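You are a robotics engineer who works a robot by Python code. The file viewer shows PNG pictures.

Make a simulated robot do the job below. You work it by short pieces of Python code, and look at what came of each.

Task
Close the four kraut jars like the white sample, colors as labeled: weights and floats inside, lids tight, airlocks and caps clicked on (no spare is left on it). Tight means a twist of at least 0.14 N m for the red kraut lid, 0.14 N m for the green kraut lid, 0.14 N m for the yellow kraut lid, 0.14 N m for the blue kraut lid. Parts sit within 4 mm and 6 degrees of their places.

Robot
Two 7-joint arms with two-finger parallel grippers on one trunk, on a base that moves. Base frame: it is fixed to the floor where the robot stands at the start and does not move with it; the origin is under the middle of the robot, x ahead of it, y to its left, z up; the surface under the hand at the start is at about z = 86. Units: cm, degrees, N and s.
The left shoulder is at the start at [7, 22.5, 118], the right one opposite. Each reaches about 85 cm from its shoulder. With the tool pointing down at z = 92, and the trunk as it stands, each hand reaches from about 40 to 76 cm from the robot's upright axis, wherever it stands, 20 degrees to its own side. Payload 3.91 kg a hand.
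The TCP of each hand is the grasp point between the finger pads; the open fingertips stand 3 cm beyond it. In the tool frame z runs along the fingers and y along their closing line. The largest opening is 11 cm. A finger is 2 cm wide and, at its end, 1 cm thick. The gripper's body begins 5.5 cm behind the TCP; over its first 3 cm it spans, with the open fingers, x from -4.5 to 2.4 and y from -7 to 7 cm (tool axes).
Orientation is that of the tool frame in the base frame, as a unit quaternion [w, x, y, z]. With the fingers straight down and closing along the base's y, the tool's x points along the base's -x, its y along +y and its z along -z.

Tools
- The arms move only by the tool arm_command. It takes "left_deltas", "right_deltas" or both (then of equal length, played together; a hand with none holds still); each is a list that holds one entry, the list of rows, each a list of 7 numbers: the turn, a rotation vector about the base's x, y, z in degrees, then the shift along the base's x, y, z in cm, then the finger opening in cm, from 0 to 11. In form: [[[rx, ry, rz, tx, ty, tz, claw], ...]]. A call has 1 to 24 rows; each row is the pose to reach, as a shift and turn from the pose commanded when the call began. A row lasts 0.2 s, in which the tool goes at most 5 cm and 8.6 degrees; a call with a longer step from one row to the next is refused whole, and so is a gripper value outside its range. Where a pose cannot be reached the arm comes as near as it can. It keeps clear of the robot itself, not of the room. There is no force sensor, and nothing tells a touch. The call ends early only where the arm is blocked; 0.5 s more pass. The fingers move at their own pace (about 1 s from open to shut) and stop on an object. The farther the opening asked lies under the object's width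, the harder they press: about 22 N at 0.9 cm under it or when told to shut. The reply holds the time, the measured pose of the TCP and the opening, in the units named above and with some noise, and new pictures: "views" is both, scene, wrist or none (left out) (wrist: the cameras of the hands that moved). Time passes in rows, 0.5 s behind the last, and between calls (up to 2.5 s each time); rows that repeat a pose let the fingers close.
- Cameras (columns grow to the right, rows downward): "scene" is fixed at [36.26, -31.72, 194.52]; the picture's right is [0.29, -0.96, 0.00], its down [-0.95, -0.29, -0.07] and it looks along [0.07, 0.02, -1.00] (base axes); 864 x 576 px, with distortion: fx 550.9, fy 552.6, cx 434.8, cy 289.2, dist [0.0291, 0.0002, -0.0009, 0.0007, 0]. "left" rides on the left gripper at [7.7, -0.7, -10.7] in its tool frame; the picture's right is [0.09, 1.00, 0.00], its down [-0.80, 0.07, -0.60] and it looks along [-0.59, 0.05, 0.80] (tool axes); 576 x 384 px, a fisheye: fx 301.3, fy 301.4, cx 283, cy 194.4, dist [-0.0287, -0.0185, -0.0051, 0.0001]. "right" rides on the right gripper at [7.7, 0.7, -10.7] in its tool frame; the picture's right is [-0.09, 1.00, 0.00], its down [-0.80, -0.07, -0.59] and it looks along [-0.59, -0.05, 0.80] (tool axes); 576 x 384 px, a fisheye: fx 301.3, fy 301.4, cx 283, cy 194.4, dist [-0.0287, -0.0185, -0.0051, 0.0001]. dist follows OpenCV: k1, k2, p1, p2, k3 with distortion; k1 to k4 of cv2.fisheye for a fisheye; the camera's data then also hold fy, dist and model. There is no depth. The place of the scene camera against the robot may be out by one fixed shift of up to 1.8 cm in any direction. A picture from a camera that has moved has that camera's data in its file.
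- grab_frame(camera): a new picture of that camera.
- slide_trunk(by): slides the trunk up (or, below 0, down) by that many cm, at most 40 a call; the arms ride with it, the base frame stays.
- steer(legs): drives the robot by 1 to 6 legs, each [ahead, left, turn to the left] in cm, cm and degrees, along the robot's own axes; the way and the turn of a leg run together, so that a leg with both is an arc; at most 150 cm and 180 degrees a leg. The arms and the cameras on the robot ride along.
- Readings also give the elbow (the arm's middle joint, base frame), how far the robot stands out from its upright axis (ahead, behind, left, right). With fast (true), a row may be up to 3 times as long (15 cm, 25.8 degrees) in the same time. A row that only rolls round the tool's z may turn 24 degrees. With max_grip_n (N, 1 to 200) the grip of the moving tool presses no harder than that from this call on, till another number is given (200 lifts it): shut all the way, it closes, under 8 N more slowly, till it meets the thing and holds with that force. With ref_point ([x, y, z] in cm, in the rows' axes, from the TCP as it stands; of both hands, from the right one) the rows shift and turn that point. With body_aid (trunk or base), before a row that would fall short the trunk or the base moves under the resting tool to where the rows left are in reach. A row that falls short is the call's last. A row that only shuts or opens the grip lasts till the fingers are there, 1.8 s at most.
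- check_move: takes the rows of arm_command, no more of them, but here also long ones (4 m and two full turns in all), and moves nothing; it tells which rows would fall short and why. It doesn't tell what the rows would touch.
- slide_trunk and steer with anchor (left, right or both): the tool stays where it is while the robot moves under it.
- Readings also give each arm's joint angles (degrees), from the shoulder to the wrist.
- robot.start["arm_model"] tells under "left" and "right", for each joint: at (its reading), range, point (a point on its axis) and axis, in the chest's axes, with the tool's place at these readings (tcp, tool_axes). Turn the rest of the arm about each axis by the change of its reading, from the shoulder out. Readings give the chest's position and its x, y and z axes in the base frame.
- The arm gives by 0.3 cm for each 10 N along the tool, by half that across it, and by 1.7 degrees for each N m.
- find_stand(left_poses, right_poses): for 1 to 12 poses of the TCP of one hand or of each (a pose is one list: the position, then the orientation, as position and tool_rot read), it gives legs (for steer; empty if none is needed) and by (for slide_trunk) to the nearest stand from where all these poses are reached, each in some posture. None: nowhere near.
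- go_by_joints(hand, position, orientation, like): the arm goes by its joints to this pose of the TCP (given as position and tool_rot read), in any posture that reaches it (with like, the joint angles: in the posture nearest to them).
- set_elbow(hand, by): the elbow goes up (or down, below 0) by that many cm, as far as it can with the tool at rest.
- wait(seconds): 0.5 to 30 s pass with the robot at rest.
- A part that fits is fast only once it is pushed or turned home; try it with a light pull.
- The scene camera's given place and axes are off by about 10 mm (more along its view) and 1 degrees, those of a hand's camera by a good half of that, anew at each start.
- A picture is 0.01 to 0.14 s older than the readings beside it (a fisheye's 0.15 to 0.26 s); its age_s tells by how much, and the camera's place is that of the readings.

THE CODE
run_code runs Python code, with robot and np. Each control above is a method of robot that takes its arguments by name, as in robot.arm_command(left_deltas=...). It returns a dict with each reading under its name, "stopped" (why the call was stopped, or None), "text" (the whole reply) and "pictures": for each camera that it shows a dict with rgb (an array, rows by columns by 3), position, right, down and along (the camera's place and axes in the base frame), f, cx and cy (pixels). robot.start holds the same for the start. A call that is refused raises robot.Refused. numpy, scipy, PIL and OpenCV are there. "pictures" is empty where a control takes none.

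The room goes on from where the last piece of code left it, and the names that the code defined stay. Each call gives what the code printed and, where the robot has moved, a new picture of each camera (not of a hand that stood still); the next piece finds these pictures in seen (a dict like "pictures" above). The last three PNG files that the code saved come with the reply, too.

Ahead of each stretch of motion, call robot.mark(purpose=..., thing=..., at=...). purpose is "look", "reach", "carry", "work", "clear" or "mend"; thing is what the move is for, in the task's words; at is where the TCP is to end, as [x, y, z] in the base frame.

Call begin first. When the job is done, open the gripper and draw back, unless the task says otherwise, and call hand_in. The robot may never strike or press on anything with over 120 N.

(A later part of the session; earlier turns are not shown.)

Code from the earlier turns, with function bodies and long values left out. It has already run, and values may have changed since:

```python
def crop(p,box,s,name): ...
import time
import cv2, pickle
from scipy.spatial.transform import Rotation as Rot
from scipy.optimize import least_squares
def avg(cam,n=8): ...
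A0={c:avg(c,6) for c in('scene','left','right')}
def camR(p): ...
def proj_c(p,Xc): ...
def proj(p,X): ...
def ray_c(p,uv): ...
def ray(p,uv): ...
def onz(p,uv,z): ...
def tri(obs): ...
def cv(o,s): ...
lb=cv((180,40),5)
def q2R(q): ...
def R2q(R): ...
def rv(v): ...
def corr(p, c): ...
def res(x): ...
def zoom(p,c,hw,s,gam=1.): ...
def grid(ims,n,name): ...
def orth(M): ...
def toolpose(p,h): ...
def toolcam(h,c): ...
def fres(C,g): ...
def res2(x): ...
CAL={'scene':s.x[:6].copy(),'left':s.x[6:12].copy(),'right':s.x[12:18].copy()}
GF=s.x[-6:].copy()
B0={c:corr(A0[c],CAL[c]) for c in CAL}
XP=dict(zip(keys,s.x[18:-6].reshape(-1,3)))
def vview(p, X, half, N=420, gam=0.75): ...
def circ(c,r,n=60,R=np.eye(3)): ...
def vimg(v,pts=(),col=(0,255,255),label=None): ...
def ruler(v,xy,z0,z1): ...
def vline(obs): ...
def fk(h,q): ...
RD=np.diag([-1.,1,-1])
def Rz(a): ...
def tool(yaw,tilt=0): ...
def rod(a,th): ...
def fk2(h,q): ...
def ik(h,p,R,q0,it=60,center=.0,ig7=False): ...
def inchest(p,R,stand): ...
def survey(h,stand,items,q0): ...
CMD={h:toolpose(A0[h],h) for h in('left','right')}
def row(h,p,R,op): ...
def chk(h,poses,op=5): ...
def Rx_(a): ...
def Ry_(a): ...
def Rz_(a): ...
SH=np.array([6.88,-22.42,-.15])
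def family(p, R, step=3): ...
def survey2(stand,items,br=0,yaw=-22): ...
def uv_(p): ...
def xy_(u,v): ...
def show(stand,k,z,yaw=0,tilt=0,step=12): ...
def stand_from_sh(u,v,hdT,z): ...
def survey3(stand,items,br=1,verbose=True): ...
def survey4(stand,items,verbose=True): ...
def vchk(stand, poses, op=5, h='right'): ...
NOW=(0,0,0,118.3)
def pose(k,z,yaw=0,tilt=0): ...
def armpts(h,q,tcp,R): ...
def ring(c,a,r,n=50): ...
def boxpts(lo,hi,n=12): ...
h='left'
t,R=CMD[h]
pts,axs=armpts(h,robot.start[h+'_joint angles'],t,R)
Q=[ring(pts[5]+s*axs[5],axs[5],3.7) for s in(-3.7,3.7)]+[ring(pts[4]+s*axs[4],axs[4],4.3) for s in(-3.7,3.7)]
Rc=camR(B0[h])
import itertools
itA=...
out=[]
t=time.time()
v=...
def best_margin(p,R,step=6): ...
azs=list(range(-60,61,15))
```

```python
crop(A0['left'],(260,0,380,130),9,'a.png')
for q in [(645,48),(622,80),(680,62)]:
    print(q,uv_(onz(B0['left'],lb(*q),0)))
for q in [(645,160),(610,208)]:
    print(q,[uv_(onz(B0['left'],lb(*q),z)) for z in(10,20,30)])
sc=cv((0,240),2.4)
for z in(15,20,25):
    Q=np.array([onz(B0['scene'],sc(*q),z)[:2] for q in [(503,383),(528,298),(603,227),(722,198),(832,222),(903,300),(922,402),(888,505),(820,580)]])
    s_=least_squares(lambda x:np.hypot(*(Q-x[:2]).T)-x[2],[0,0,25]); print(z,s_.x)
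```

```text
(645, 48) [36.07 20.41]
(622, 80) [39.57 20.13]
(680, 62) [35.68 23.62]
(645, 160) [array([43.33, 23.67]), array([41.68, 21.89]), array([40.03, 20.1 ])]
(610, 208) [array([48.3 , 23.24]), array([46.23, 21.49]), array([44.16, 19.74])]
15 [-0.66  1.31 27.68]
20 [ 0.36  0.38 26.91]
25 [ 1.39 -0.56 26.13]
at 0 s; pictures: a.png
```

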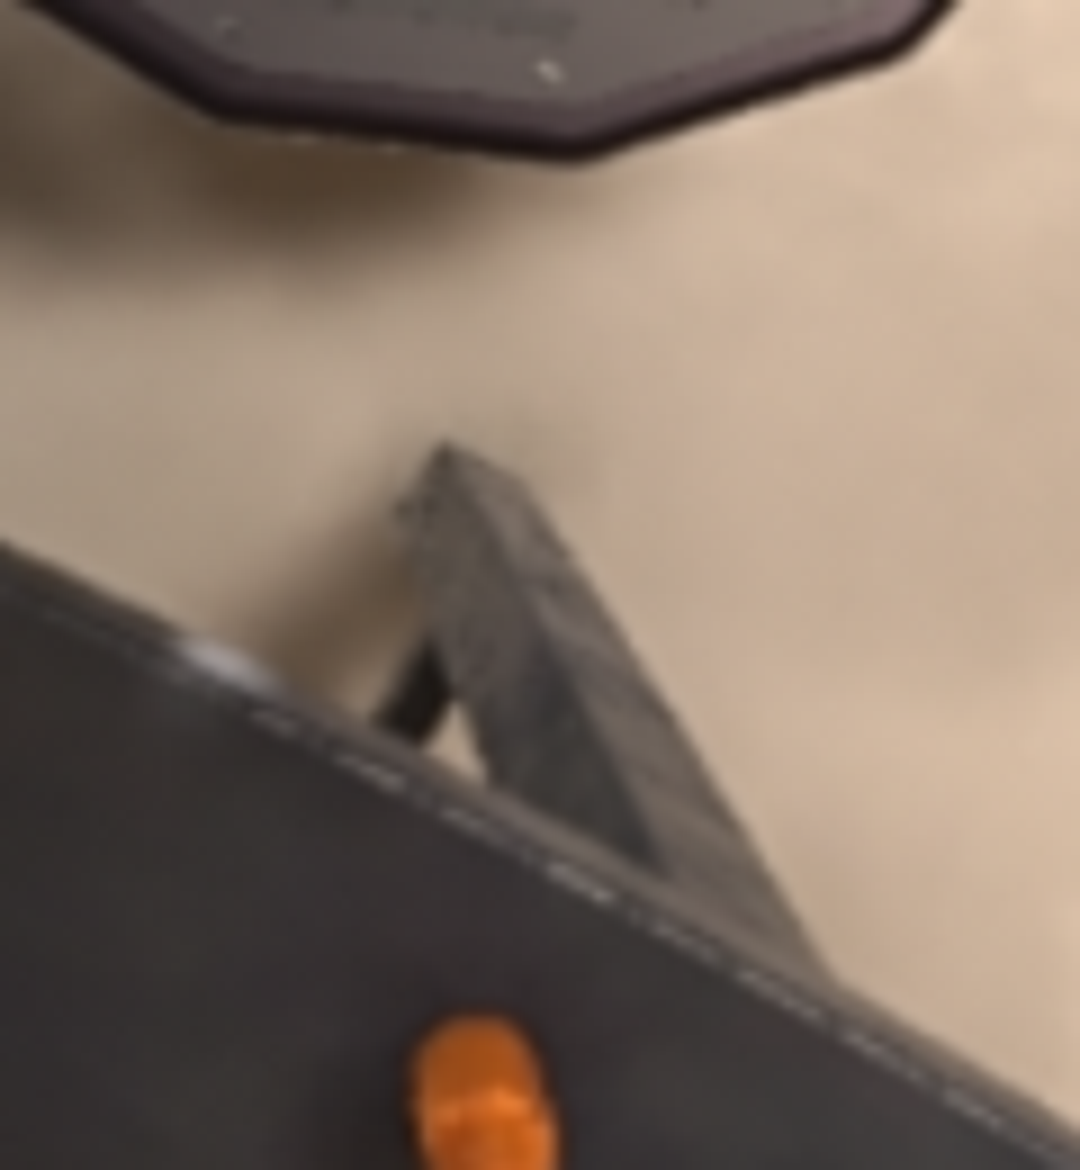

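```python
azs=list(range(-135,16,15))
for dz in(-44,-36,-28,-20,-14):
    print('TCP z - chest z',dz,'   az',azs)
    for d in(20,25,30,35,40,45,50,55,60):
        print('  d',d,' '.join('%3.0f/%-3.0f'%tuple(best_margin(SH+[d*np.cos(np.radians(a)),d*np.sin(np.radians(a)),dz],RD)) for a in azs))
```

```text
TCP z - chest z -44    az [-135, -120, -105, -90, -75, -60, -45, -30, -15, 0, 15]
  d 20  -1/-1    1/2     0/14    1/15   14/15   11/16   11/16   17/8    17/1    17/-1   17/-1 
  d 25   1/-1    0/3     0/21    1/21   19/23   13/23   12/23   24/9    24/1    24/-1   24/-1 
  d 30   0/-1    0/5     0/25    1/29   19/30    9/31   18/31   24/8    24/1    24/-1   24/-1 
  d 35   0/-1    0/5     0/24    3/33   20/37   12/40   24/24   24/6    24/-1   24/-1   24/-1 
  d 40   0/-1    0/6     1/21    5/35   21/40   12/44   24/12   24/2    24/-1   24/-1   24/-1 
  d 45   0/-1    0/7     3/16    6/39   18/44   21/36   24/4    24/-1   24/-1   24/-1   24/-1 
  d 50   0/-1    2/8     6/17    6/44   14/48   30/5    24/-1   24/-1   24/-1   24/-1   24/-1 
  d 55  12/1    12/13   12/12   16/51   36/1    30/-1   24/-1   24/-1   24/-1   24/-1   22/-1 
  d 60  -1/-1    1/-1   15/-1   26/-1   15/-1    5/-1   -1/-1   -1/-1   -1/-1   -1/-1   -1/-1 
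TCP z - chest z -36    az [-135, -120, -105, -90, -75, -60, -45, -30, -15, 0, 15]
  d 20  -1/-1   -1/3    -1/3    -1/4     3/5     3/6     3/6     6/5     6/5     6/4     6/1  
  d 25  -1/-1   -1/6    -1/10   -1/11    5/13   11/14    3/14    6/14   12/13   14/7    14/-1 
  d 30  -1/-1   -1/7    -1/13   -1/15    6/21   16/22    1/22   12/22   17/16   18/5    20/-1 
  d 35  -1/-1   -1/9    -1/15   -1/18    8/24   15/31    6/31   12/25   18/13   18/2    22/-1 
  d 40  -1/-1   -1/12   -1/18   -1/21   10/29   12/36    6/36   15/19   18/8    19/-1   23/-1 
  d 45  -1/-1   -1/11   -1/22   -1/25   13/34    9/36   12/27   18/13   18/3    20/-1   23/-1 
  d 50  -1/-1   -1/10   -1/26   -1/31   18/38    6/37   16/15   18/6    18/-1   19/-1   22/-1 
  d 55  -1/1    -1/12   -1/24    0/39   18/42   14/16   18/3    18/-1   18/-1   18/-1   18/-1 
  d 60  -1/-1   -1/-1   -1/4    18/44   18/10   10/-1    7/-1    5/-1    4/-1    3/-1    2/-1 
TCP z - chest z -28    az [-135, -120, -105, -90, -75, -60, -45, -30, -15, 0, 15]
  d 20  -1/-1   -1/-1   -1/-1   -1/-1   -1/-1   -1/-1   -1/-1   -1/-1   -1/-1   -1/-1   -1/-1 
  d 25  -1/-1   -1/-1   -1/-1   -1/-1   -1/6     3/6     3/6    -1/6     6/6     6/6     6/5  
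  d 30  -1/-1   -1/-1   -1/-1   -1/-1   -1/11    7/16    8/16   -1/16    6/16   14/15   16/3  
  d 35  -1/-1   -1/-1   -1/1    -1/3     0/16   10/24    6/25    0/25   12/23   17/11   19/-1 
  d 40  -1/-1   -1/1    -1/6    -1/8     2/20   13/27    4/29    6/24   12/16   18/6    20/-1 
  d 45  -1/-1   -1/5    -1/11   -1/15    5/24   17/30    2/29    6/23   12/10   18/1    20/-1 
  d 50  -1/-1   -1/10   -1/17   -1/22    8/30   14/30    6/27   12/15   12/4    18/-1   18/-1 
  d 55  -1/-1   -1/13   -1/23   -1/30   14/34    8/31    6/18   12/7    12/-1   17/-1   18/-1 
  d 60  -1/8    -1/18   -1/28   -1/40   20/37   -1/15    4/5     7/-1    8/-1   10/-1   11/-1 
TCP z - chest z -20    az [-135, -120, -105, -90, -75, -60, -45, -30, -15, 0, 15]
  d 20  -1/-1   -1/-1   -1/-1   -1/-1   -1/-1   -1/-1   -1/-1   -1/-1   -1/-1   -1/-1   -1/-1 
  d 25  -1/-1   -1/-1   -1/-1   -1/-1   -1/0    -1/3    -1/3    -1/3     0/3     3/3     3/3  
  d 30  -1/-1   -1/-1   -1/-1   -1/-1   -1/5    -1/12    0/13   -1/13    0/13   12/13   13/9  
  d 35  -1/-1   -1/-1   -1/-1   -1/-1   -1/9     1/17    5/19   -1/20    6/18   12/12   18/4  
  d 40  -1/-1   -1/-1   -1/-1   -1/4    -1/12    5/18    9/21   -1/19    6/16   12/9    18/-1 
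  d 45  -1/-1   -1/-1   -1/0    -1/9     0/18    9/21    6/22    0/18    7/12   13/4    18/-1 
  d 50  -1/-1   -1/2    -1/7    -1/16    3/22   14/24    4/21    4/16    9/8    12/-1   18/-1 
  d 55  -1/-1   -1/8    -1/15   -1/23    7/26   15/24    0/18    6/10    8/0    12/-1   16/-1 
  d 60  -1/7    -1/18   -1/27   -1/32   14/31    8/23   -1/11   -1/-1   -1/-1    2/-1    6/-1 
TCP z - chest z -14    az [-135, -120, -105, -90, -75, -60, -45, -30, -15, 0, 15]
  d 20  -1/-1   -1/-1   -1/-1   -1/-1   -1/-1   -1/-1   -1/-1   -1/-1   -1/-1   -1/-1   -1/-1 
  d 25  -1/-1   -1/-1   -1/-1   -1/-1   -1/-1   -1/4    -1/4    -1/4    -1/4     4/4     4/4  
  d 30  -1/-1   -1/-1   -1/-1   -1/-1   -1/0    -1/7    -1/12   -1/14    0/14   11/13   14/8  
  d 35  -1/-1   -1/-1   -1/-1   -1/-1   -1/5    -1/11   -1/14   -1/16    0/14   12/11   18/4  
  d 40  -1/-1   -1/-1   -1/-1   -1/0    -1/8     0/12    4/16   -1/15    4/12   12/6    18/-1 
  d 45  -1/-1   -1/-1   -1/-1   -1/6    -1/12    4/16    9/17   -1/13    6/9    12/2    18/-1 
  d 50  -1/-1   -1/-1   -1/3    -1/12    0/17    9/18    6/16    0/12    6/5    12/-1   17/-1 
  d 55  -1/-1   -1/4    -1/12   -1/18    4/21   16/18    3/14    0/6     5/-1    7/-1   12/-1 
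  d 60  -1/9    -1/18   -1/24    1/29   11/26   12/19   -1/8    -1/-1   -1/-1   -1/-1   -1/-1
at 0 s; pictures: none, as the robot has not moved
```

```python
D=dict(zt=85.7,zj=100.1,za=94.17,rw=2.1,hw=.7,rk=.6,hk=1.7,rl=3.0,hl=1.7,rg=.85,hg=2.2,rh=.48,rc=2.12,hc=1.15,
       rf=1.15,hf=3.5,rfk=.45,hfk=4.4,ra=1.75,rai=1.5,ha=5.3,rj=2.65,rji=2.35,hj=2.6,dj=2.4)
def shape(ty,D):
    # circles (r,z,mode), silhouettes (r,z0,z1), opaque cylinders (r,z0,z1)
    if ty=='w': cy=[(D['rw'],0,D['hw']),(D['rk'],D['hw'],D['hk'])]; return [(D['rw'],D['hw'],'far'),(D['rw'],D['hw'],'near'),(D['rk'],D['hk'],'a')],[cy[1]],cy
    if ty=='lid': cy=[(D['rl'],0,D['hl']),(D['rg'],D['hl'],D['hg'])]; return [(D['rl'],D['hl'],'a'),(D['rl'],0,'a'),(D['rg'],D['hg'],'far'),(D['rg'],D['hl'],'near'),(D['rh'],D['hg'],'a')],[cy[0]],cy
    if ty=='cap': cy=[(D['rc'],0,D['hc'])]; return [(D['rc'],D['hc'],'a'),(D['rc'],0,'a')],cy,cy
    if ty=='f': cy=[(D['rf'],0,D['hf']),(D['rfk'],D['hf'],D['hfk'])]; return [(D['rf'],D['hf'],'a'),(D['rf'],0,'a'),(D['rfk'],D['hfk'],'a')],cy,cy
    if ty=='a': return [(D['ra'],0,'far'),(D['rai'],0,'a'),(D['ra'],-D['ha'],'near')],[(D['ra'],-D['ha'],0)],[]
    if ty=='j': return [(D['rj'],0,'far'),(D['rji'],0,'near'),(D['rj'],-D['hj'],'near'),(D['rji'],-D['dj'],'farin')],[(D['rj'],-D['hj'],0)],[]
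def tyof(k): return k[:3] if k[:3] in('cap','lid') else k[0]
def occl(Q,C,cyls):
    oc=np.zeros(len(Q),bool); d=C-Q; d/=np.linalg.norm(d,axis=1)[:,None]
    S=Q[:,None]+d[:,None]*np.arange(.1,7,.06)[None,:,None]; rr=np.hypot(S[...,0],S[...,1])
    for r,z0,z1 in cyls: oc|=((rr<r-.015)&(S[...,2]>z0+.015)&(S[...,2]<z1-.015)).any(1)
    return oc
def hand_occl(Xw,p):
    if 'tool' not in p: return np.zeros(len(Xw),bool)
    t,R=p['tool']; Q=(Xw-t)@R; C=(p['position']-t)@R; o=p['op']/2
    S=Q[:,None]+(C-Q)[:,None]*np.linspace(0,1,260)[None,:,None]; x,y,z=S[...,0],np.abs(S[...,1]),S[...,2]; m=.13
    th=np.where(z>.7,1.0,1.6)
    f=(np.abs(x)<.95+m)&(y>o-m)&(y<o+th+m)&(z<3+m)
    b=(x<2.6)&(y<7.2)&(z<-5.3)&(x>-4.5)
    return (f|b).any(1)
def mpts(ty,D,pos,Ro,C,code):
    # code rows: kind(0 circle,1 silhouette), index, a, b
    ci,si,_=shape(ty,D); k=code[:,1].astype(int); Q=np.zeros((len(code),3)); T=np.zeros_like(Q); m=code[:,0]==0
    c=np.array([x[:2] for x in ci])[k[m]]; a=code[m,2]
    Q[m]=np.c_[c[:,0]*np.cos(a),c[:,0]*np.sin(a),c[:,1]]; T[m]=np.c_[-np.sin(a),np.cos(a),0*a]
    if (~m).any():
        Cl=Ro.T@(C-pos); s=np.array(si)[k[~m]]; a=np.arctan2(Cl[1],Cl[0])+code[~m,2]*np.arccos(np.clip(s[:,0]/np.hypot(*Cl[:2]),0,1))
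        Q[~m]=np.c_[s[:,0]*np.cos(a),s[:,0]*np.sin(a),s[:,1]+(s[:,2]-s[:,1])*code[~m,3]]; T[~m]=[0,0,1]
    return Q,T
def sample(p,ty,pos,Ro=np.eye(3),use=None,occ=()):
    ci,si,cy=shape(ty,D); C=p['position']; Cl=Ro.T@(C-pos); sc=p['f']/np.linalg.norm(Cl); az=np.arctan2(Cl[1],Cl[0]); code=[]
    for i,(r,z,mode) in enumerate(ci):
        if use is not None and i not in use: continue
        n=int(np.clip(2*np.pi*r*sc/2.5,8,90)); a=np.arange(n)*2*np.pi/n; cs=np.cos(a-az)-r/np.hypot(*Cl[:2])*(mode in('near',) and ty!='j' or (ty=='j' and i==2))
        a=a[{'a':cs>-9,'near':cs>(.3 if ty=='j' else 0),'far':cs<=0,'farin':cs<-.55}[mode]]; code+=[(0,i,x,0) for x in a]
    for i,(r,z0,z1) in enumerate(si):
        if use is not None and 10+i not in use: continue
        if np.hypot(*Cl[:2])<r*1.2: continue
        n=int(np.clip((z1-z0)*sc*np.hypot(*Cl[:2])/np.linalg.norm(Cl)/2.5,0,25)); code+=[(1,i,s,(j+.5)/n) for s in(-1,1) for j in range(n)]
    code=np.array(code,float).reshape(-1,4); Q,T=mpts(ty,D,pos,Ro,C,code); X=Q@Ro.T+pos
    ok=~occl(Q,Cl,cy)&~hand_occl(X,p)
    for c0,Rc,cyl in occ: ok&=~occl((X-c0)@Rc,Rc.T@(C-c0),cyl)
    uv=proj(p,X); H,W=p['rgb'].shape[:2]; ok&=(uv[:,0]>4)&(uv[:,0]<W-5)&(uv[:,1]>4)&(uv[:,1]<H-5)&(((X-C)@p['along'])>0)
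    tg=proj(p,X+.01*T@Ro.T)-uv; tg/=np.linalg.norm(tg,axis=1)[:,None]
    return code[ok],uv[ok],tg[ok],X[ok]
def edges(p,uv,tg,W=3,thr=2.):
    if not len(uv): return uv,tg,np.zeros(0)
    im=p['rgb'].astype(np.float32); nr=np.c_[tg[:,1],-tg[:,0]]; s=np.arange(-W-1,W+1.01,.25); ts=np.array([-1,-.5,0,.5,1])*1.3
    G=(uv[:,None,None]+nr[:,None,None]*s[None,:,None,None]+tg[:,None,None]*ts[None,None,:,None]).astype(np.float32)
    v=cv2.remap(im,G[...,0].reshape(len(uv),-1),G[...,1].reshape(len(uv),-1),cv2.INTER_CUBIC).reshape(len(uv),len(s),5,3).mean(2)
    g=np.linalg.norm(v[:,6:]-v[:,:-6],axis=2)/1.5; s=s[3:-3]
    pk=(g[:,1:-1]>=g[:,:-2])&(g[:,1:-1]>g[:,2:]); sc=pk*np.sqrt(g[:,1:-1])*np.exp(-.5*(s[1:-1]/(W*.8))**2)
    i=sc.argmax(1)+1; n=np.arange(len(uv)); a,b,c=g[n,i-1],g[n,i],g[n,i+1]
    off=s[i]+.25*np.clip(.5*(a-c)/np.minimum(a-2*b+c,-1e-6),-1,1); w=(sc.max(1)>0)*(b>thr)*np.clip(b/12,0,1)**.5
    return uv+nr*off[:,None],nr,w
PICS={'s0':A0['scene'],'l0':A0['left'],'r0':A0['right']}
for n,h in(('s0','scene'),('l0','left'),('r0','right')): PICS[n]['cam']=h; PICS[n]['op']=11.; PICS[n]['d']=np.zeros(6); PICS[n].pop('raw',None)
def cam(n,CAL_=None,d=None):
    p=PICS[n]; h=p['cam']; q=corr(p,(CAL_ or CAL)[h]+(p['d'] if d is None else d))
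    if h!='scene': q['tool']=toolpose(corr(p,p['d'] if d is None else d),h)
    return q
POS={k:np.array(XP[k][:2]) for k in XP if k[:2] not in('tc','rk','sc')}
ZK={'w':'zt','lid':'zt','cap':'zt','f':'zt','a':'za','j':'zj'}
def pos3(k,POS_=None,D_=None): return np.r_[(POS_ or POS)[k],(D_ or D)[ZK[tyof(k)]]]
OBS=[('s0',k) for k in POS if k not in('capG','lidB')]+[('r0',k) for k in('capY','capR','capG','lidB','lidY','f1','f3','f4','w2','w3','aY','aR','jB')]+[('l0',k) for k in('capG','lidB','lidY','lidR','f3','f4','w2','w3','w4','jB','jG','jR','aG','aB','capR')]
from scipy.sparse import lil_matrix
def bundle(OBS,fix=(),Ws=(2.5,1.5,1.2),sdp=(.03,.04),verbose=True):
    global GF
    pics=sorted({o[0] for o in OBS}); objs=sorted({o[1] for o in OBS}); dk=[k for k in D if k not in fix]; D0=dict(D)
    def unpack(x):
        C={'scene':x[:6],'left':x[6:12],'right':x[12:18]}; g=x[18:24]; i=24
        Dd=dict(D); Dd.update(zip(dk,x[i:i+len(dk)])); i+=len(dk)
        Pp=dict(zip(objs,x[i:i+2*len(objs)].reshape(-1,2))); i+=2*len(objs)
        return C,g,Dd,Pp,dict(zip(pics,x[i:].reshape(-1,6)))
    for W in Ws:
        M=[]
        for o in OBS:
            n,k=o[:2]; p=cam(n); code,uv,tg,X=sample(p,tyof(k.split('@')[0]),pos3(k),use=o[2] if len(o)>2 else None)
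            if len(code)<4: continue
            e,nr,w=edges(p,uv,tg,W); M.append((n,k,code,e,nr,w*min(1,np.sqrt(25/len(code)))))
        def res(x):
            C,g,Dd,Pp,dd=unpack(x); cs={n:corr(PICS[n],C[PICS[n]['cam']]+dd[n]) for n in pics}; out=[]
            for n,k,code,e,nr,w in M:
                ps=pos3(k,Pp,Dd); Q,_=mpts(tyof(k),Dd,ps,np.eye(3),cs[n]['position'],code)
                r=((proj(cs[n],Q+ps)-e)*nr).sum(1)/.45; out.append(w*np.sign(r)*np.sqrt(np.log1p(r*r)))
            out.append(np.array(fres(C,g))*.6); out.append(np.r_[C['scene']/[1.2,1.2,1.8,.7,.7,.7],C['left']/[.35,.35,.5,.4,.4,.4],C['right']/[.35,.35,.5,.4,.4,.4]])
            out.append(np.array([(Dd[k]-D0[k])/.3 for k in dk]))
            out+=[dd[n]/np.repeat(sdp,3) for n in pics]
            return np.concatenate(out)
        x0=np.r_[CAL['scene'],CAL['left'],CAL['right'],GF,[D[k] for k in dk],np.ravel([POS[k] for k in objs]),np.ravel([PICS[n]['d'] for n in pics])]
        x=x0.copy()
        for it in range(5):
            r0=res(x); J=np.array([(res(x+1e-4*np.eye(len(x))[i])-r0)/1e-4 for i in range(len(x))]).T
            dx=np.linalg.solve(J.T@J+1e-3*np.eye(len(x)),-J.T@r0)
            for a in(1,.5,.25,.1,0):
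                if (res(x+a*dx)**2).sum()<=(r0**2).sum(): break
            x=x+a*dx
        C,GF,Dd,Pp,dd=unpack(x); CAL.update(C); D.update(Dd); POS.update(Pp)
        for n in pics: PICS[n]['d']=dd[n]
    sd=np.sqrt(np.diag(np.linalg.inv(J.T@J+1e-3*np.eye(len(x)))))
    if verbose:
        print('rms',np.sqrt(np.mean(r0**2)),'\n',x[:18].reshape(3,6),'\nsd',sd[12:18],'\nGF',GF); print({k:(round(float(D[k]),2),round(float(s),2)) for k,s in zip(dk,sd[24:])})
        print({n:np.round(dd[n],2).tolist() for n in pics[-4:]})
def tile(n,k,N=300,half=None,pos=None,Ro=np.eye(3),use=None):
    p=cam(n) if isinstance(n,str) else n; ty=tyof(k); ps=pos3(k) if pos is None else pos
    code,uv,tg,X=sample(p,ty,ps,Ro,use); zc={'w':.7,'lid':1,'cap':.6,'f':2,'a':-2.7,'j':-1.2}[ty]
    return vimg(vview(p,ps+Ro@[0,0,zc],half or {'w':3,'lid':4,'cap':3,'f':3.2,'a':4.5,'j':4}[ty],N),[X],label=f'{n if isinstance(n,str) else ""} {k}')
t=time.time(); bundle(OBS); print(time.time()-t)
grid([tile(*o,N=240) for o in OBS if o[0]!='s0'],6,'a.png'); grid([tile(*o,N=240) for o in OBS if o[0]=='s0'],6,'b.png')
```

```text
rms 0.39978609478260235 
 [[ 0.71  0.33  0.63 -0.16  0.23 -0.14]
 [-0.14 -0.36  0.55 -0.12  0.01 -0.63]
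 [-0.53  0.05 -0.31  0.45 -0.43  0.48]] 
sd [0.02 0.09 0.11 0.12 0.08 0.08] 
GF [ 0.94  2.58 -6.48  2.34  4.28  3.  ]
{'zt': (85.88, 0.14), 'zj': (100.35, 0.13), 'za': (93.99, 0.14), 'rw': (2.12, 0.01), 'hw': (0.44, 0.05), 'rk': (0.59, 0.02), 'hk': (1.49, 0.07), 'rl': (2.98, 0.01), 'hl': (1.44, 0.05), 'rg': (0.86, 0.02), 'hg': (2.16, 0.07), 'rh': (0.45, 0.03), 'rc': (2.03, 0.01), 'hc': (1.02, 0.04), 'rf': (1.05, 0.01), 'hf': (3.28, 0.05), 'rfk': (0.29, 0.02), 'hfk': (4.34, 0.07), 'ra': (1.7, 0.01), 'rai': (1.7, 0.01), 'ha': (4.86, 0.05), 'rj': (2.57, 0.01), 'rji': (2.28, 0.02), 'hj': (2.37, 0.05), 'dj': (2.05, 0.05)}
{'l0': [0.0, -0.0, -0.03, -0.0, 0.01, 0.01], 'r0': [0.0, 0.0, 0.03, -0.0, -0.02, 0.01], 's0': [0.0, 0.0, 0.0, -0.0, 0.0, -0.0]}
39.186721086502075
at 0 s; pictures: a.png, b.png
```

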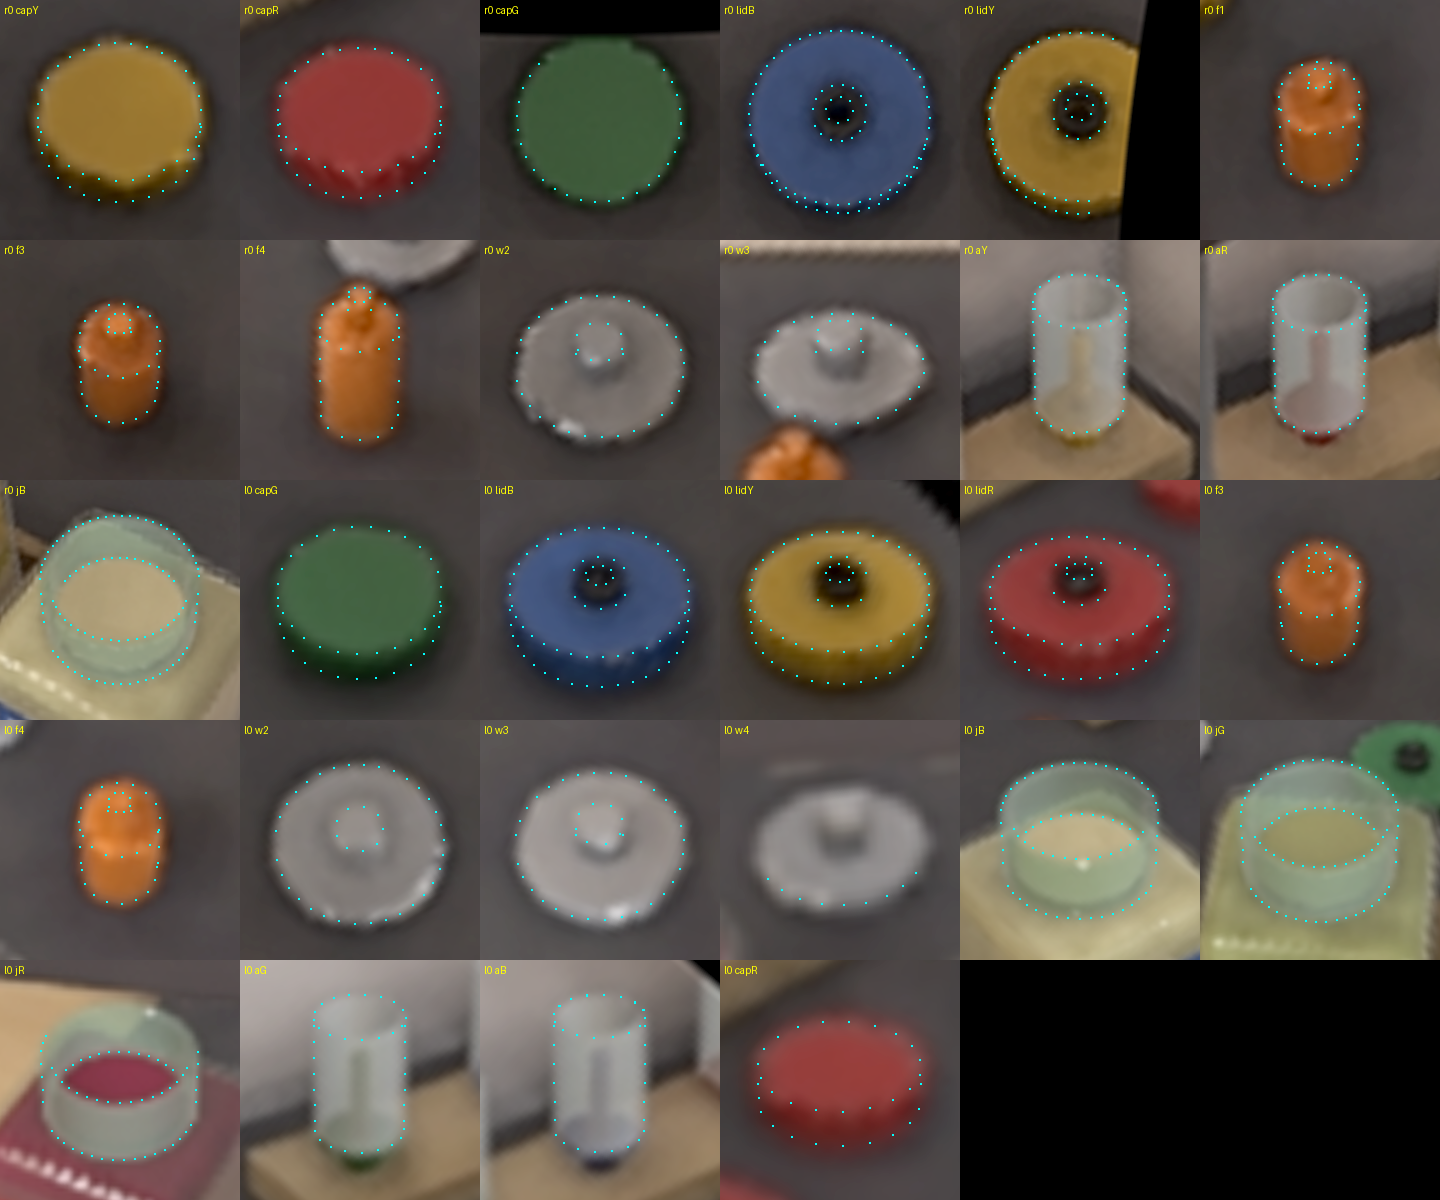

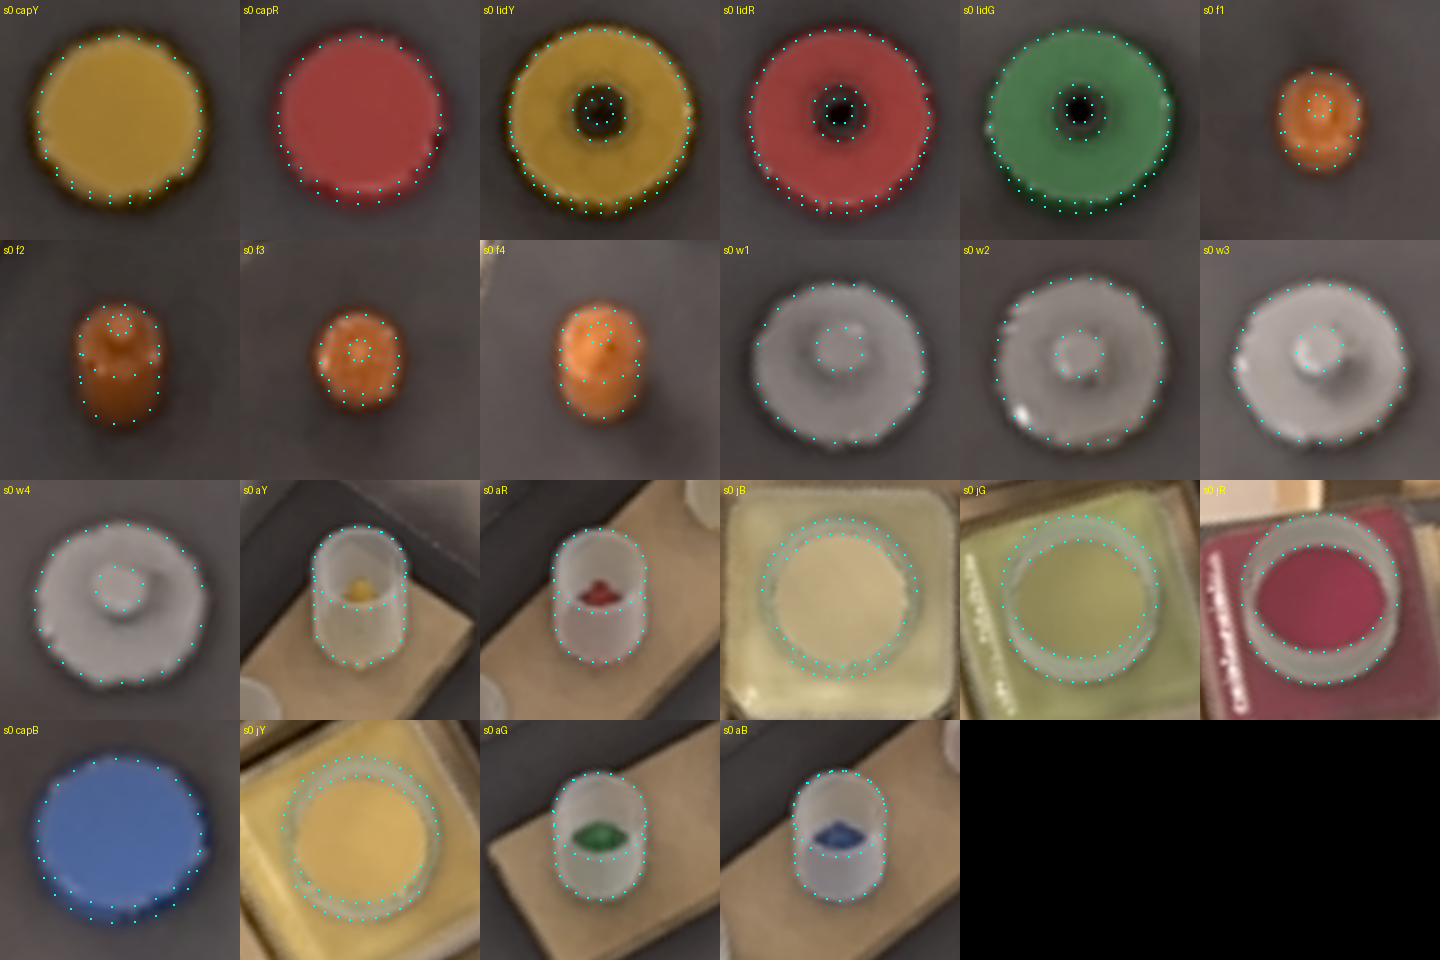

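```python
D['rai']=1.5
# a waypoint is (x,y,z,yaw,tilt,opening); yaw in base frame, unwrapped
ST=dict(w=np.array([*CMD['right'][0],0.,0.,11.]))
def wp(k,z,yaw,op,tilt=0,off=(0,0)): return np.array([*(POS[k]+off),z,yaw,tilt,op],float)
def dense(ws,rad):
    ws=[np.array(w,float) for w in ws]; out=[ws[0]]
    def L(a,b): return max(np.linalg.norm((b-a)[:3]),np.hypot(*(b-a)[3:5])*.5,1e-6)
    for i in range(1,len(ws)-1):
        a,b,c=ws[i-1:i+2]; r=rad[i-1] if np.ndim(rad) else rad
        fa_=min(r/L(a,b),.5 if i>1 else .8); fc=min(r/L(b,c),.5 if i<len(ws)-2 else .8); p0=b+(a-b)*fa_; p1=b+(c-b)*fc
        out+=list(np.linspace(out[-1],p0,60)[1:]); s=np.linspace(0,1,30)[1:,None]; out+=list((1-s)**2*p0+2*s*(1-s)*b+s*s*p1)
    out+=list(np.linspace(out[-1],ws[-1],60)[1:]); return np.array(out)
def plan(ws,v=4.,om=8.2,rad=4,acc=1.6,start=None,vend=None):
    Q=dense([ST['w'] if start is None else start]+list(ws),rad); d=np.diff(Q,axis=0)
    ds=np.maximum(np.maximum(np.linalg.norm(d[:,:3],axis=1)/v,np.hypot(d[:,3],d[:,4])/om),1e-9); s=np.r_[0,np.cumsum(ds)]; S=s[-1]
    a=acc/v; tt=np.linspace(0,S,600); mid=(tt[1:]+tt[:-1])/2; sp=np.minimum(1,np.minimum(np.sqrt(2*a*mid),np.sqrt(2*a*(1 if vend is None else vend)*(S-mid))))
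    T=np.r_[0,np.cumsum(np.diff(tt)/sp)]; n=max(int(np.ceil(T[-1]-1e-6)),1); si=np.interp(np.arange(1,n+1)*T[-1]/n,T,tt)
    return np.array([np.interp(si,s,Q[:,j]) for j in range(6)]).T
def torows(W,w0):
    R0=tool(w0[3],w0[4]); rows=[]; prev=np.zeros(3)
    for w in W:
        if abs(w[4]-w0[4])<1e-9: r=np.array([0,0,w[3]-w0[3]])
        else:
            r=Rot.from_matrix(tool(w[3],w[4])@R0.T).as_rotvec(degrees=True); n=np.linalg.norm(r)
            if n>90:
                r2=r*(1-360/n)
                if np.linalg.norm(r2-prev)<np.linalg.norm(r-prev): r=r2
        prev=r; rows.append([*map(float,r),*map(float,w[:3]-w0[:3]),float(np.clip(w[5],0,11))])
    return rows
def test(ws,w0=None):
    r=robot.check_move(right_deltas=[torows(ws,ST['w'] if w0 is None else w0)]); return r['text'][:330]
seq=[wp('w1',100,-42,3),wp('w1',89.6,-42,3),wp('w1',97,-42,0),np.array([28,-48,106,20,0,0]),wp('jB',106,80,0),wp('jB',101.5,80,0),wp('jB',106,80,2),
     wp('lidB',106,120,8),wp('lidB',97,170,8),wp('lidB',89.2,170,8),wp('lidB',105,200,0),wp('jB',105,285,0),wp('jB',102.5,285,0),wp('jB',102.5,130,0),wp('jB',102.5,-25,0),wp('jB',108,-25,8),
     wp('w2',108,30,3),wp('w2',89.6,50,3),wp('w2',106,70,0),wp('jY',106,130,0),wp('jY',101.5,130,0)]
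print(test(seq))
```

```text
right hand would fall short: row 17, 18, 19, 20 (row 17: the arm would meet the other arm; short by 3.0 cm and 8.0 degrees; another posture of the arm reaches the last pose; with body_aid the robot looks for a place from which the rows are in reach)
at 0 s; pictures: scene
```

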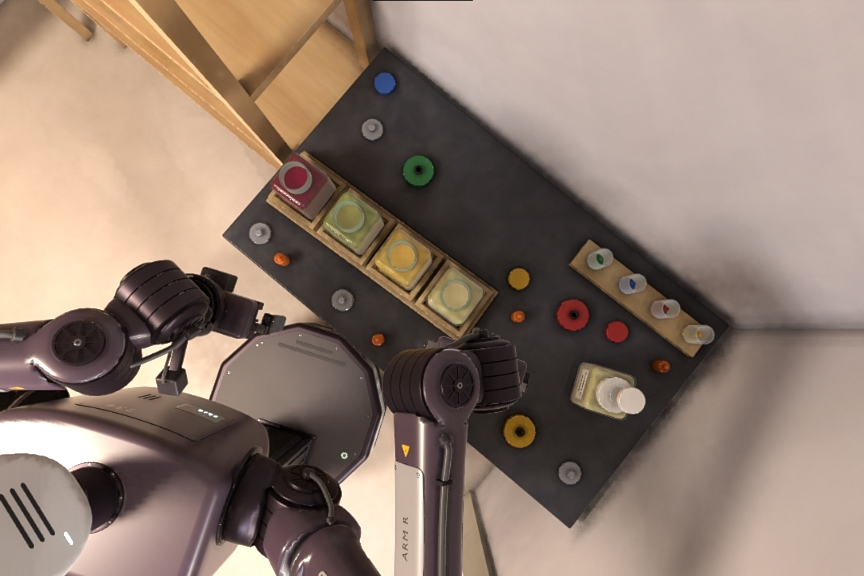

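```python
seq=[wp('w1',100,-42,3),wp('w1',89.6,-42,3),wp('w1',97,-42,0),np.array([28,-46,106,20,0,0]),wp('jY',106,90,0),wp('jY',101.5,90,0),wp('jY',106,90,2),
     wp('lidB',106,120,8),wp('lidY',97,170,8),wp('lidY',89.2,170,8),wp('lidB',105,220,0),wp('jY',105,300,0),wp('jY',102.5,300,0),wp('jY',102.5,150,0),wp('jY',102.5,0,0),wp('jY',108,0,8)]
print(test(seq))
def vtest(stand,ws):
    # waypoints as they would be from another stand
    out=[]
    for w in ws:
        pc=Rz(stand[2]).T@(w[:3]-[stand[0],stand[1],stand[3]]); out.append(np.array([*(Rz(NOW[2])@pc+[NOW[0],NOW[1],NOW[3]]),w[3]-stand[2]+NOW[2],w[4],w[5]]))
    return test(out)
for H,u,v,z in [(60,20,-12,120),(60,22,-10,122),(66,21,-11,121)]:
    S2=stand_from_sh(u,v,H,z); print(H,u,v,z,np.round(S2,1))
    seq=[wp('jY',108,40,3),wp('w4',106,70,3),wp('w4',89.6,70,3),wp('w4',106,70,0),wp('jG',106,130,0),wp('jG',101.5,130,0),wp('jG',106,130,0),wp('lidG',104,220,8),wp('lidG',89.2,220,8),wp('lidG',105,220,8),wp('jG',105,325,0),wp('jG',102.5,325,0),wp('jG',102.5,170,0),wp('jG',102.5,25,0),wp('jG',106,25,0),wp('w3',104,60,3),wp('w3',89.6,60,3),wp('w3',106,60,3),wp('jR',106,100,3),wp('jR',101.5,100,3)]
    print(vtest(S2,seq))
```

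```text
every row is in reach
60 20 -12 120 [ -5.2  -5.2  37.6 120. ]
every row is in reach
60 22 -10 122 [ -2.6  -4.1  37.6 122. ]
every row is in reach
66 21 -11 121 [ -5.2  -6.7  43.6 121. ]
every row is in reach
at 0 s; pictures: scene
```

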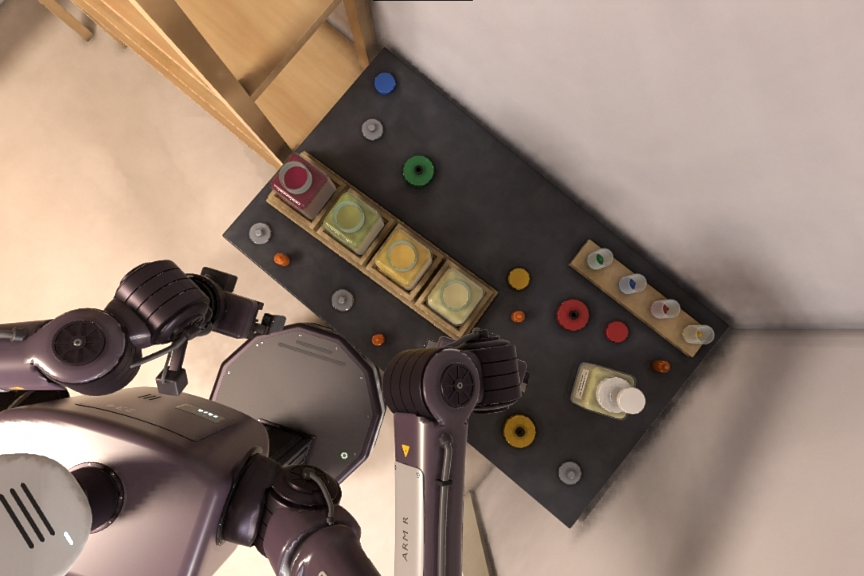

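```python
for H,u,v,z in [(66,21,-22,124),(70,21,-21,126),(66,21,-14,122)]:
    S3=stand_from_sh(u,v,H,z); print(H,u,v,z,np.round(S3,1))
    print(' lidR',vtest(S3,[wp('jY',108,60,3),wp('lidR',104,150,8),wp('lidR',89.2,150,8),wp('lidR',105,170,8),wp('jR',105,200,0),wp('jR',102.5,200,0),wp('jR',102.5,40,0),wp('w2',106,70,0),wp('w2',89.6,70,0),wp('w2',106,70,0),wp('jB',106,100,0),wp('jB',101.5,100,0),wp('lidB',104,140,0),wp('lidB',89.2,140,0),wp('lidB',105,180,0),wp('jB',105,280,0),wp('jB',102.5,130,0),wp('jB',102.5,-10,0)]))
    for t in(15,25):
      print(' air',t,vtest(S3,[wp('jY',110,40,3),wp('aR',104,-45,6,t),wp('aR',94,-45,6,t),wp('aR',104,-45,6,t),wp('capY',110,20,6,t),wp('jR',111,60,6,t),wp('jR',106,60,6,t),wp('jR',111,60,6,t),wp('capY',112,20,6,t),wp('aY',104,-55,6,t),wp('aY',94,-55,6,t),wp('aY',104,-55,6,t),wp('capY',110,0,6,t),wp('jY',111,30,6,t),wp('jY',106,30,6,t),wp('jB',111,20,6,t)]))
    print(' fl',vtest(S3,[wp('jY',110,40,3),wp('f4',104,70,6),wp('f4',92,70,6),wp('f4',114,70,6),wp('jR',114,70,6),wp('jR',107,70,6),wp('f3',110,50,6),wp('f3',92,50,6),wp('f3',114,50,6),wp('jG',114,50,6),wp('jB',114,30,6),wp('f1',92,30,6),wp('f1',112,0,6),wp('f2',106,-20,6),wp('f2',92,-20,6)]))
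```

```text
66 21 -22 124 [ -9.4 -16.9  43.6 124. ]
 lidR right hand would fall short: row 13, 15 (row 13: joint 2, 5 at its end (1 is at the shoulder); short by 0.7 cm and 2.0 degrees; another posture of the arm reaches the last pose; with body_aid the robot looks for a place from which the rows are in reach)
 air 15 every row is in reach
 air 25 every row is in reach
 fl right hand would fall short: row 7, 8, 9 (row 7: joint 4, 5 at its end (1 is at the shoulder); short by 2.8 cm and 2.0 degrees; another posture of the arm reaches the last pose; with body_aid the robot looks for a place from which the rows are in reach)
70 21 -21 126 [ -9.8 -17.4  47.6 126. ]
 lidR right hand would fall short: row 13, 14, 15, 16 (row 13: joint 2, 5 at its end (1 is at the shoulder); short by 2.7 cm and 7.0 degrees; another posture of the arm reaches the last pose; with body_aid the robot looks for a place from which the rows are in reach)
 air 15 every row is in reach
 air 25 every row is in reach
 fl right hand would fall short: row 7, 8, 9 (row 7: joint 4, 5 at its end (1 is at the shoulder); short by 4.0 cm and 2.0 degrees; another posture of the arm reaches the last pose; with body_aid the robot looks for a place from which the rows are in reach)
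66 21 -14 122 [ -6.4  -9.5  43.6 122. ]
 lidR right hand would fall short: row 8, 9, 10, 11, 13, 14, 15, 16 (row 8: joint 4, 5 at its end (1 is at the shoulder); short by 0.5 cm and 1.0 degrees; another posture of the arm reaches the last pose; with body_aid the robot looks for a place from which the rows are in reach)
 air 15 every row is in reach
 air 25 right hand would fall short: row 16 (row 16: joint 2, 5 at its end (1 is at the shoulder); short by 1.7 cm and 1.0 degrees; another posture of the arm reaches the last pose; with body_aid the robot looks for a place from which the rows are in reach)
 fl right hand would fall short: row 7, 8, 9, 10, 13 (row 7: joint 4, 5 at its end (1 is at the shoulder); short by 7.6 cm and 5.0 degrees; another posture of the arm reaches the last pose; with body_aid the robot looks for a place from which the rows are in reach)
at 0 s; pictures: scene
```

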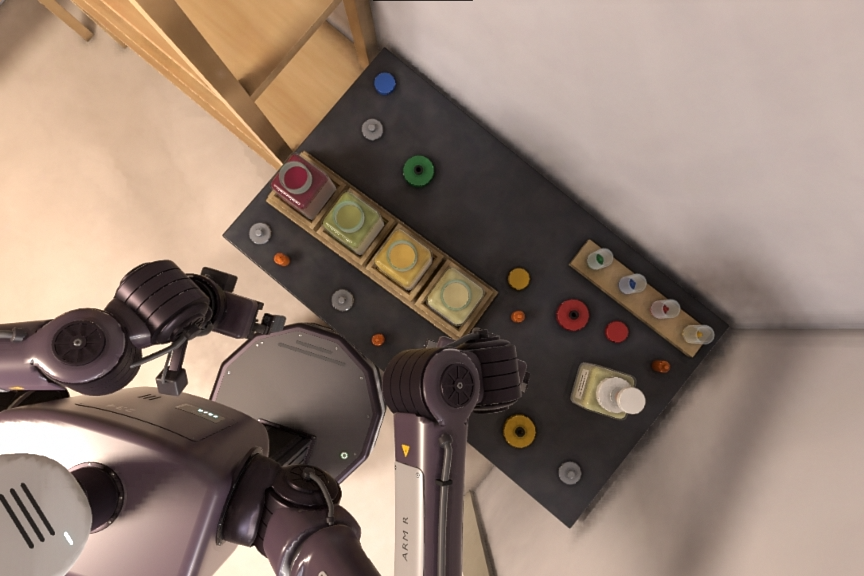

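```python
LOG=[]
def snap(name=None,n=3,h='right'):
    p=avg(h,n); raw=p.pop('raw'); p['cam']=h; p['op']=ST.get('op',11.); p['d']=np.zeros(6); p['w']=ST['w'].copy()
    if name is None: name='p%d'%len(PICS)
    PICS[name]=p
    if h=='right':
        t,R=toolpose(p,h); w=ST['w']; print(name,'cam-derived TCP - cmd',np.round(t-w[:3],3).tolist(),'rot',np.round(Rot.from_matrix(R@tool(w[3],w[4]).T).as_rotvec(degrees=True),2).tolist(),'spread',np.round(np.ptp([f['pictures'][h]['position'] for f in raw],axis=0),2))
    return name
def run(W,**kw):
    W=np.array(W)
    k=int(np.ceil(len(W)/24))
    for part in np.array_split(W,k):
        r=robot.arm_command(right_deltas=[torows(part,ST['w'])],**kw); LOG.append((part,r)); ST['w']=part[-1].copy(); ST['op']=r['right_opening']; ST['r']=r
        ex={a:b for a,b in r.items() if a not in('pictures','text','clock') and not a.startswith(('left_','right_','chest','trunk','robot x','stands')) and b is not None}
        print(f"t={r['clock']} rows {len(part)} tcp",r['right_position'],'d',np.round(np.array(r['right_position'])-ST['w'][:3],2),'op',r['right_opening'],'q',r['right_joint angles'],'elb uv',np.round(uv_(r['right_elbow'])),r['right_elbow'][2],'chest z',r['chest position'][2],ex)
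        if r['stopped'] or ex: print(r['text']); return r
    return r
def go(ws,purpose=None,thing=None,kw={},**pk):
    W=plan(ws,**pk)
    if purpose: robot.mark(purpose=purpose,thing=thing,at=[round(float(x),1) for x in W[-1,:3]])
    return run(W,**kw)
w=wp('w1',96,-42,3.2); m=np.array([21.5,-58.5,107,-32,0,3.2])
print(test([m,w])); print(len(plan([m,w],rad=8)))
r=go([m,w],'reach','weight for the yellow kraut jar',rad=8)
n=snap(); grid([tile(n,'w1',600),tile(n,'lidY',600)],2,'a.png')
```

```text
every row is in reach
12
t=3.5 rows 12 tcp [17.65, -65.46, 95.73] d [ 0.12  0.15 -0.27] op 3.23 q [38.0, 128.8, -68.5, 97.6, -62.9, 26.1, 113.3] elb uv [ 15. -45.] 132.24 chest z 118.22 {"right joints allow a turn about the tool's z of": [60.0, -320.0]}
clock: 3.5
left_position: [30.22, -6.03, 119.64]
left_tool_rot: [-0.001, 0.0, 1.0, 0.001]
left_opening: 11.02
left_joint angles: [167.4, 5.6, -112.5, 106.8, -41.0, 68.7, -152.1]
left_elbow: [14.27, 23.65, 147.15]
right_position: [17.65, -65.46, 95.73]
right_tool_rot: [0.0, 0.356, 0.934, -0.001]
right_opening: 3.23
right_joint angles: [38.0, 128.8, -68.5, 97.6, -62.9, 26.1, 113.3]
right_elbow: [-3.14, -47.03, 132.24]
right joints allow a turn about the tool's z of: [60.0, -320.0]
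trunk travel left (down, up): [-67.5, 26.5]
robot x, y, heading: [0.38, 0.04, -0.1]
stands out: [35.2, 26.5, 30.3, 71.4]
chest position: [0.14, -0.22, 118.22]
chest axes: [[1.0, 0.0, -0.0008], [0.0, 1.0, 0.0013], [0.0008, -0.0013, 1.0]]
p3 cam-derived TCP - cmd [-0.047, -0.054, -0.042] rot [-0.18, 0.11, 0.16] spread [0. 0. 0.]
at 4 s; pictures: scene, right, a.png
```

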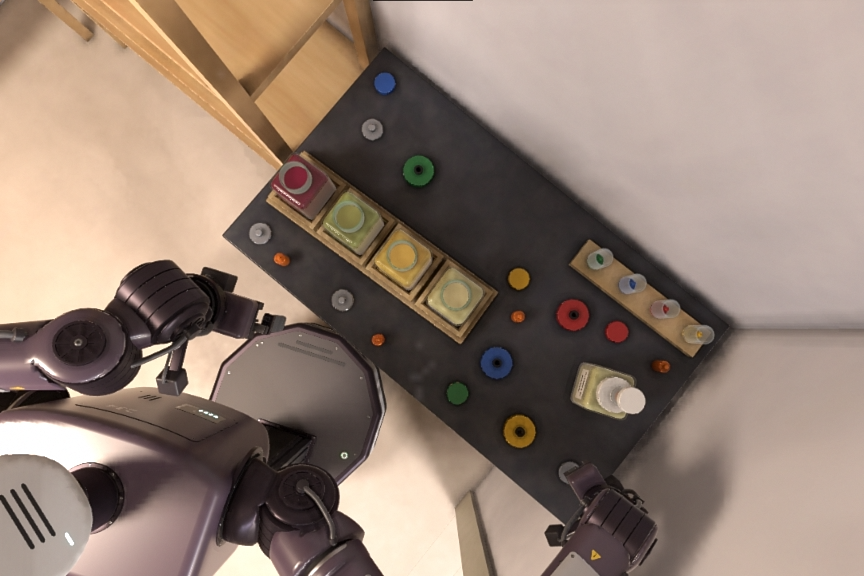

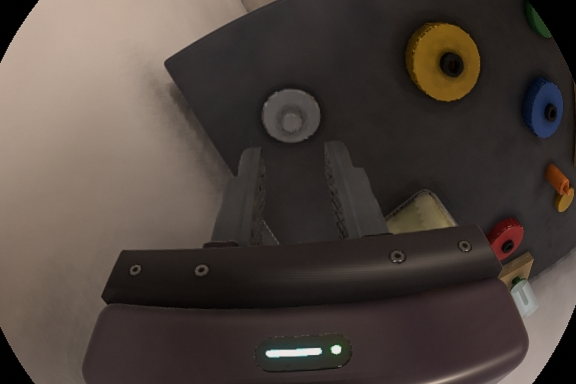

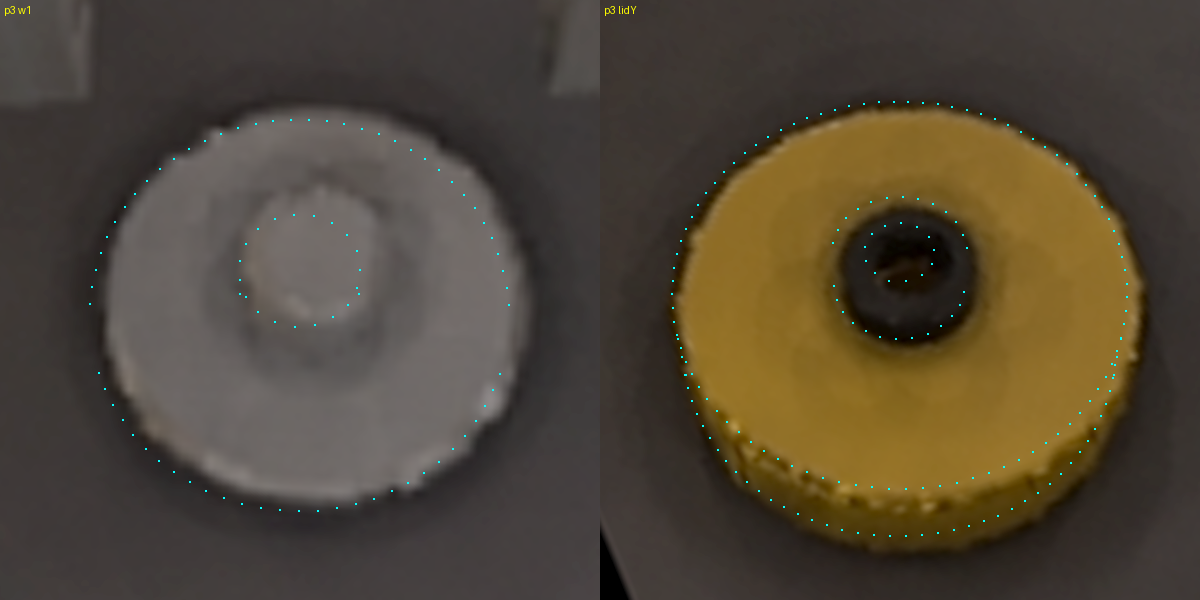

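```python
def run(W,**kw):
    W=np.array(W)
    k=int(np.ceil(len(W)/24))
    for part in np.array_split(W,k):
        r=robot.arm_command(right_deltas=[torows(part,ST['w'])],**kw); LOG.append((part,r)); ST['w']=part[-1].copy(); ST['op']=r['right_opening']; ST['r']=r
        ex={a:b for a,b in r.items() if a not in('pictures','text','clock') and not a.startswith(('left_','right_','chest','trunk','robot x','stands','right joints allow')) and b is not None}
        print(f"t={r['clock']} rows {len(part)} tcp",r['right_position'],'d',np.round(np.array(r['right_position'])-ST['w'][:3],2),'op',r['right_opening'],'q',r['right_joint angles'],'elb uv',np.round(uv_(r['right_elbow'])),r['right_elbow'][2],'chest z',r['chest position'][2],r.get("right joints allow a turn about the tool's z of"),ex)
        if r['stopped'] or ex: print(r['text']); return r
    return r
p=avg('scene',3); p.pop('raw'); p.update(cam='scene',d=np.zeros(6),op=0); PICS['s1']=p
OBS+=[('p3','w1'),('p3','lidY'),('p3','lidB'),('p3','f1'),('s1','capG'),('s1','lidB')]
bundle(OBS,fix=('rai',),Ws=(4,2,1.2),sdp=(.05,.06))
print(POS['w1'],POS['lidY'])
p=cam('p3'); t,R=p['tool']; o=3.2/2; w_=GF[0]
Q=np.vstack([boxpts([-w_,o,0],[w_,o+1,3]),boxpts([-w_,-o-1,0],[w_,-o,3])])@R.T+t
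grid([tile('p3','w1',600),tile('p3','lidY',600),tile('p3','lidB',600),vimg(vview(p,t+R@[0,0,2],3.5,600),[Q])],2,'a.png')
```

```text
rms 0.4013246254403323 
 [[ 0.57  0.45  0.46 -0.11  0.32 -0.16]
 [-0.14 -0.33  0.5  -0.12 -0.   -0.64]
 [-0.53  0.09 -0.37  0.53 -0.46  0.46]] 
sd [0.02 0.09 0.11 0.11 0.07 0.07] 
GF [ 0.94  2.53 -6.5   2.37  4.32  2.95]
{'zt': (85.89, 0.14), 'zj': (100.4, 0.13), 'za': (94.07, 0.14), 'rw': (2.12, 0.01), 'hw': (0.44, 0.05), 'rk': (0.59, 0.01), 'hk': (1.45, 0.06), 'rl': (2.98, 0.01), 'hl': (1.45, 0.03), 'rg': (0.87, 0.01), 'hg': (2.14, 0.05), 'rh': (0.45, 0.02), 'rc': (2.04, 0.01), 'hc': (1.02, 0.04), 'rf': (1.05, 0.01), 'hf': (3.3, 0.04), 'rfk': (0.3, 0.01), 'hfk': (4.39, 0.05), 'ra': (1.68, 0.01), 'ha': (5.05, 0.05), 'rj': (2.58, 0.01), 'rji': (2.28, 0.02), 'hj': (2.31, 0.05), 'dj': (2.04, 0.05)}
{'p3': [0.05, -0.04, 0.03, 0.02, -0.0, -0.01], 'r0': [-0.03, 0.03, 0.02, -0.01, -0.04, 0.01], 's0': [0.0, 0.0, -0.0, -0.0, 0.01, -0.0], 's1': [-0.0, -0.0, 0.0, 0.0, -0.01, 0.0]}
[ 17.49 -65.73] [ 22.22 -54.16]
at 4 s; pictures: a.png
```

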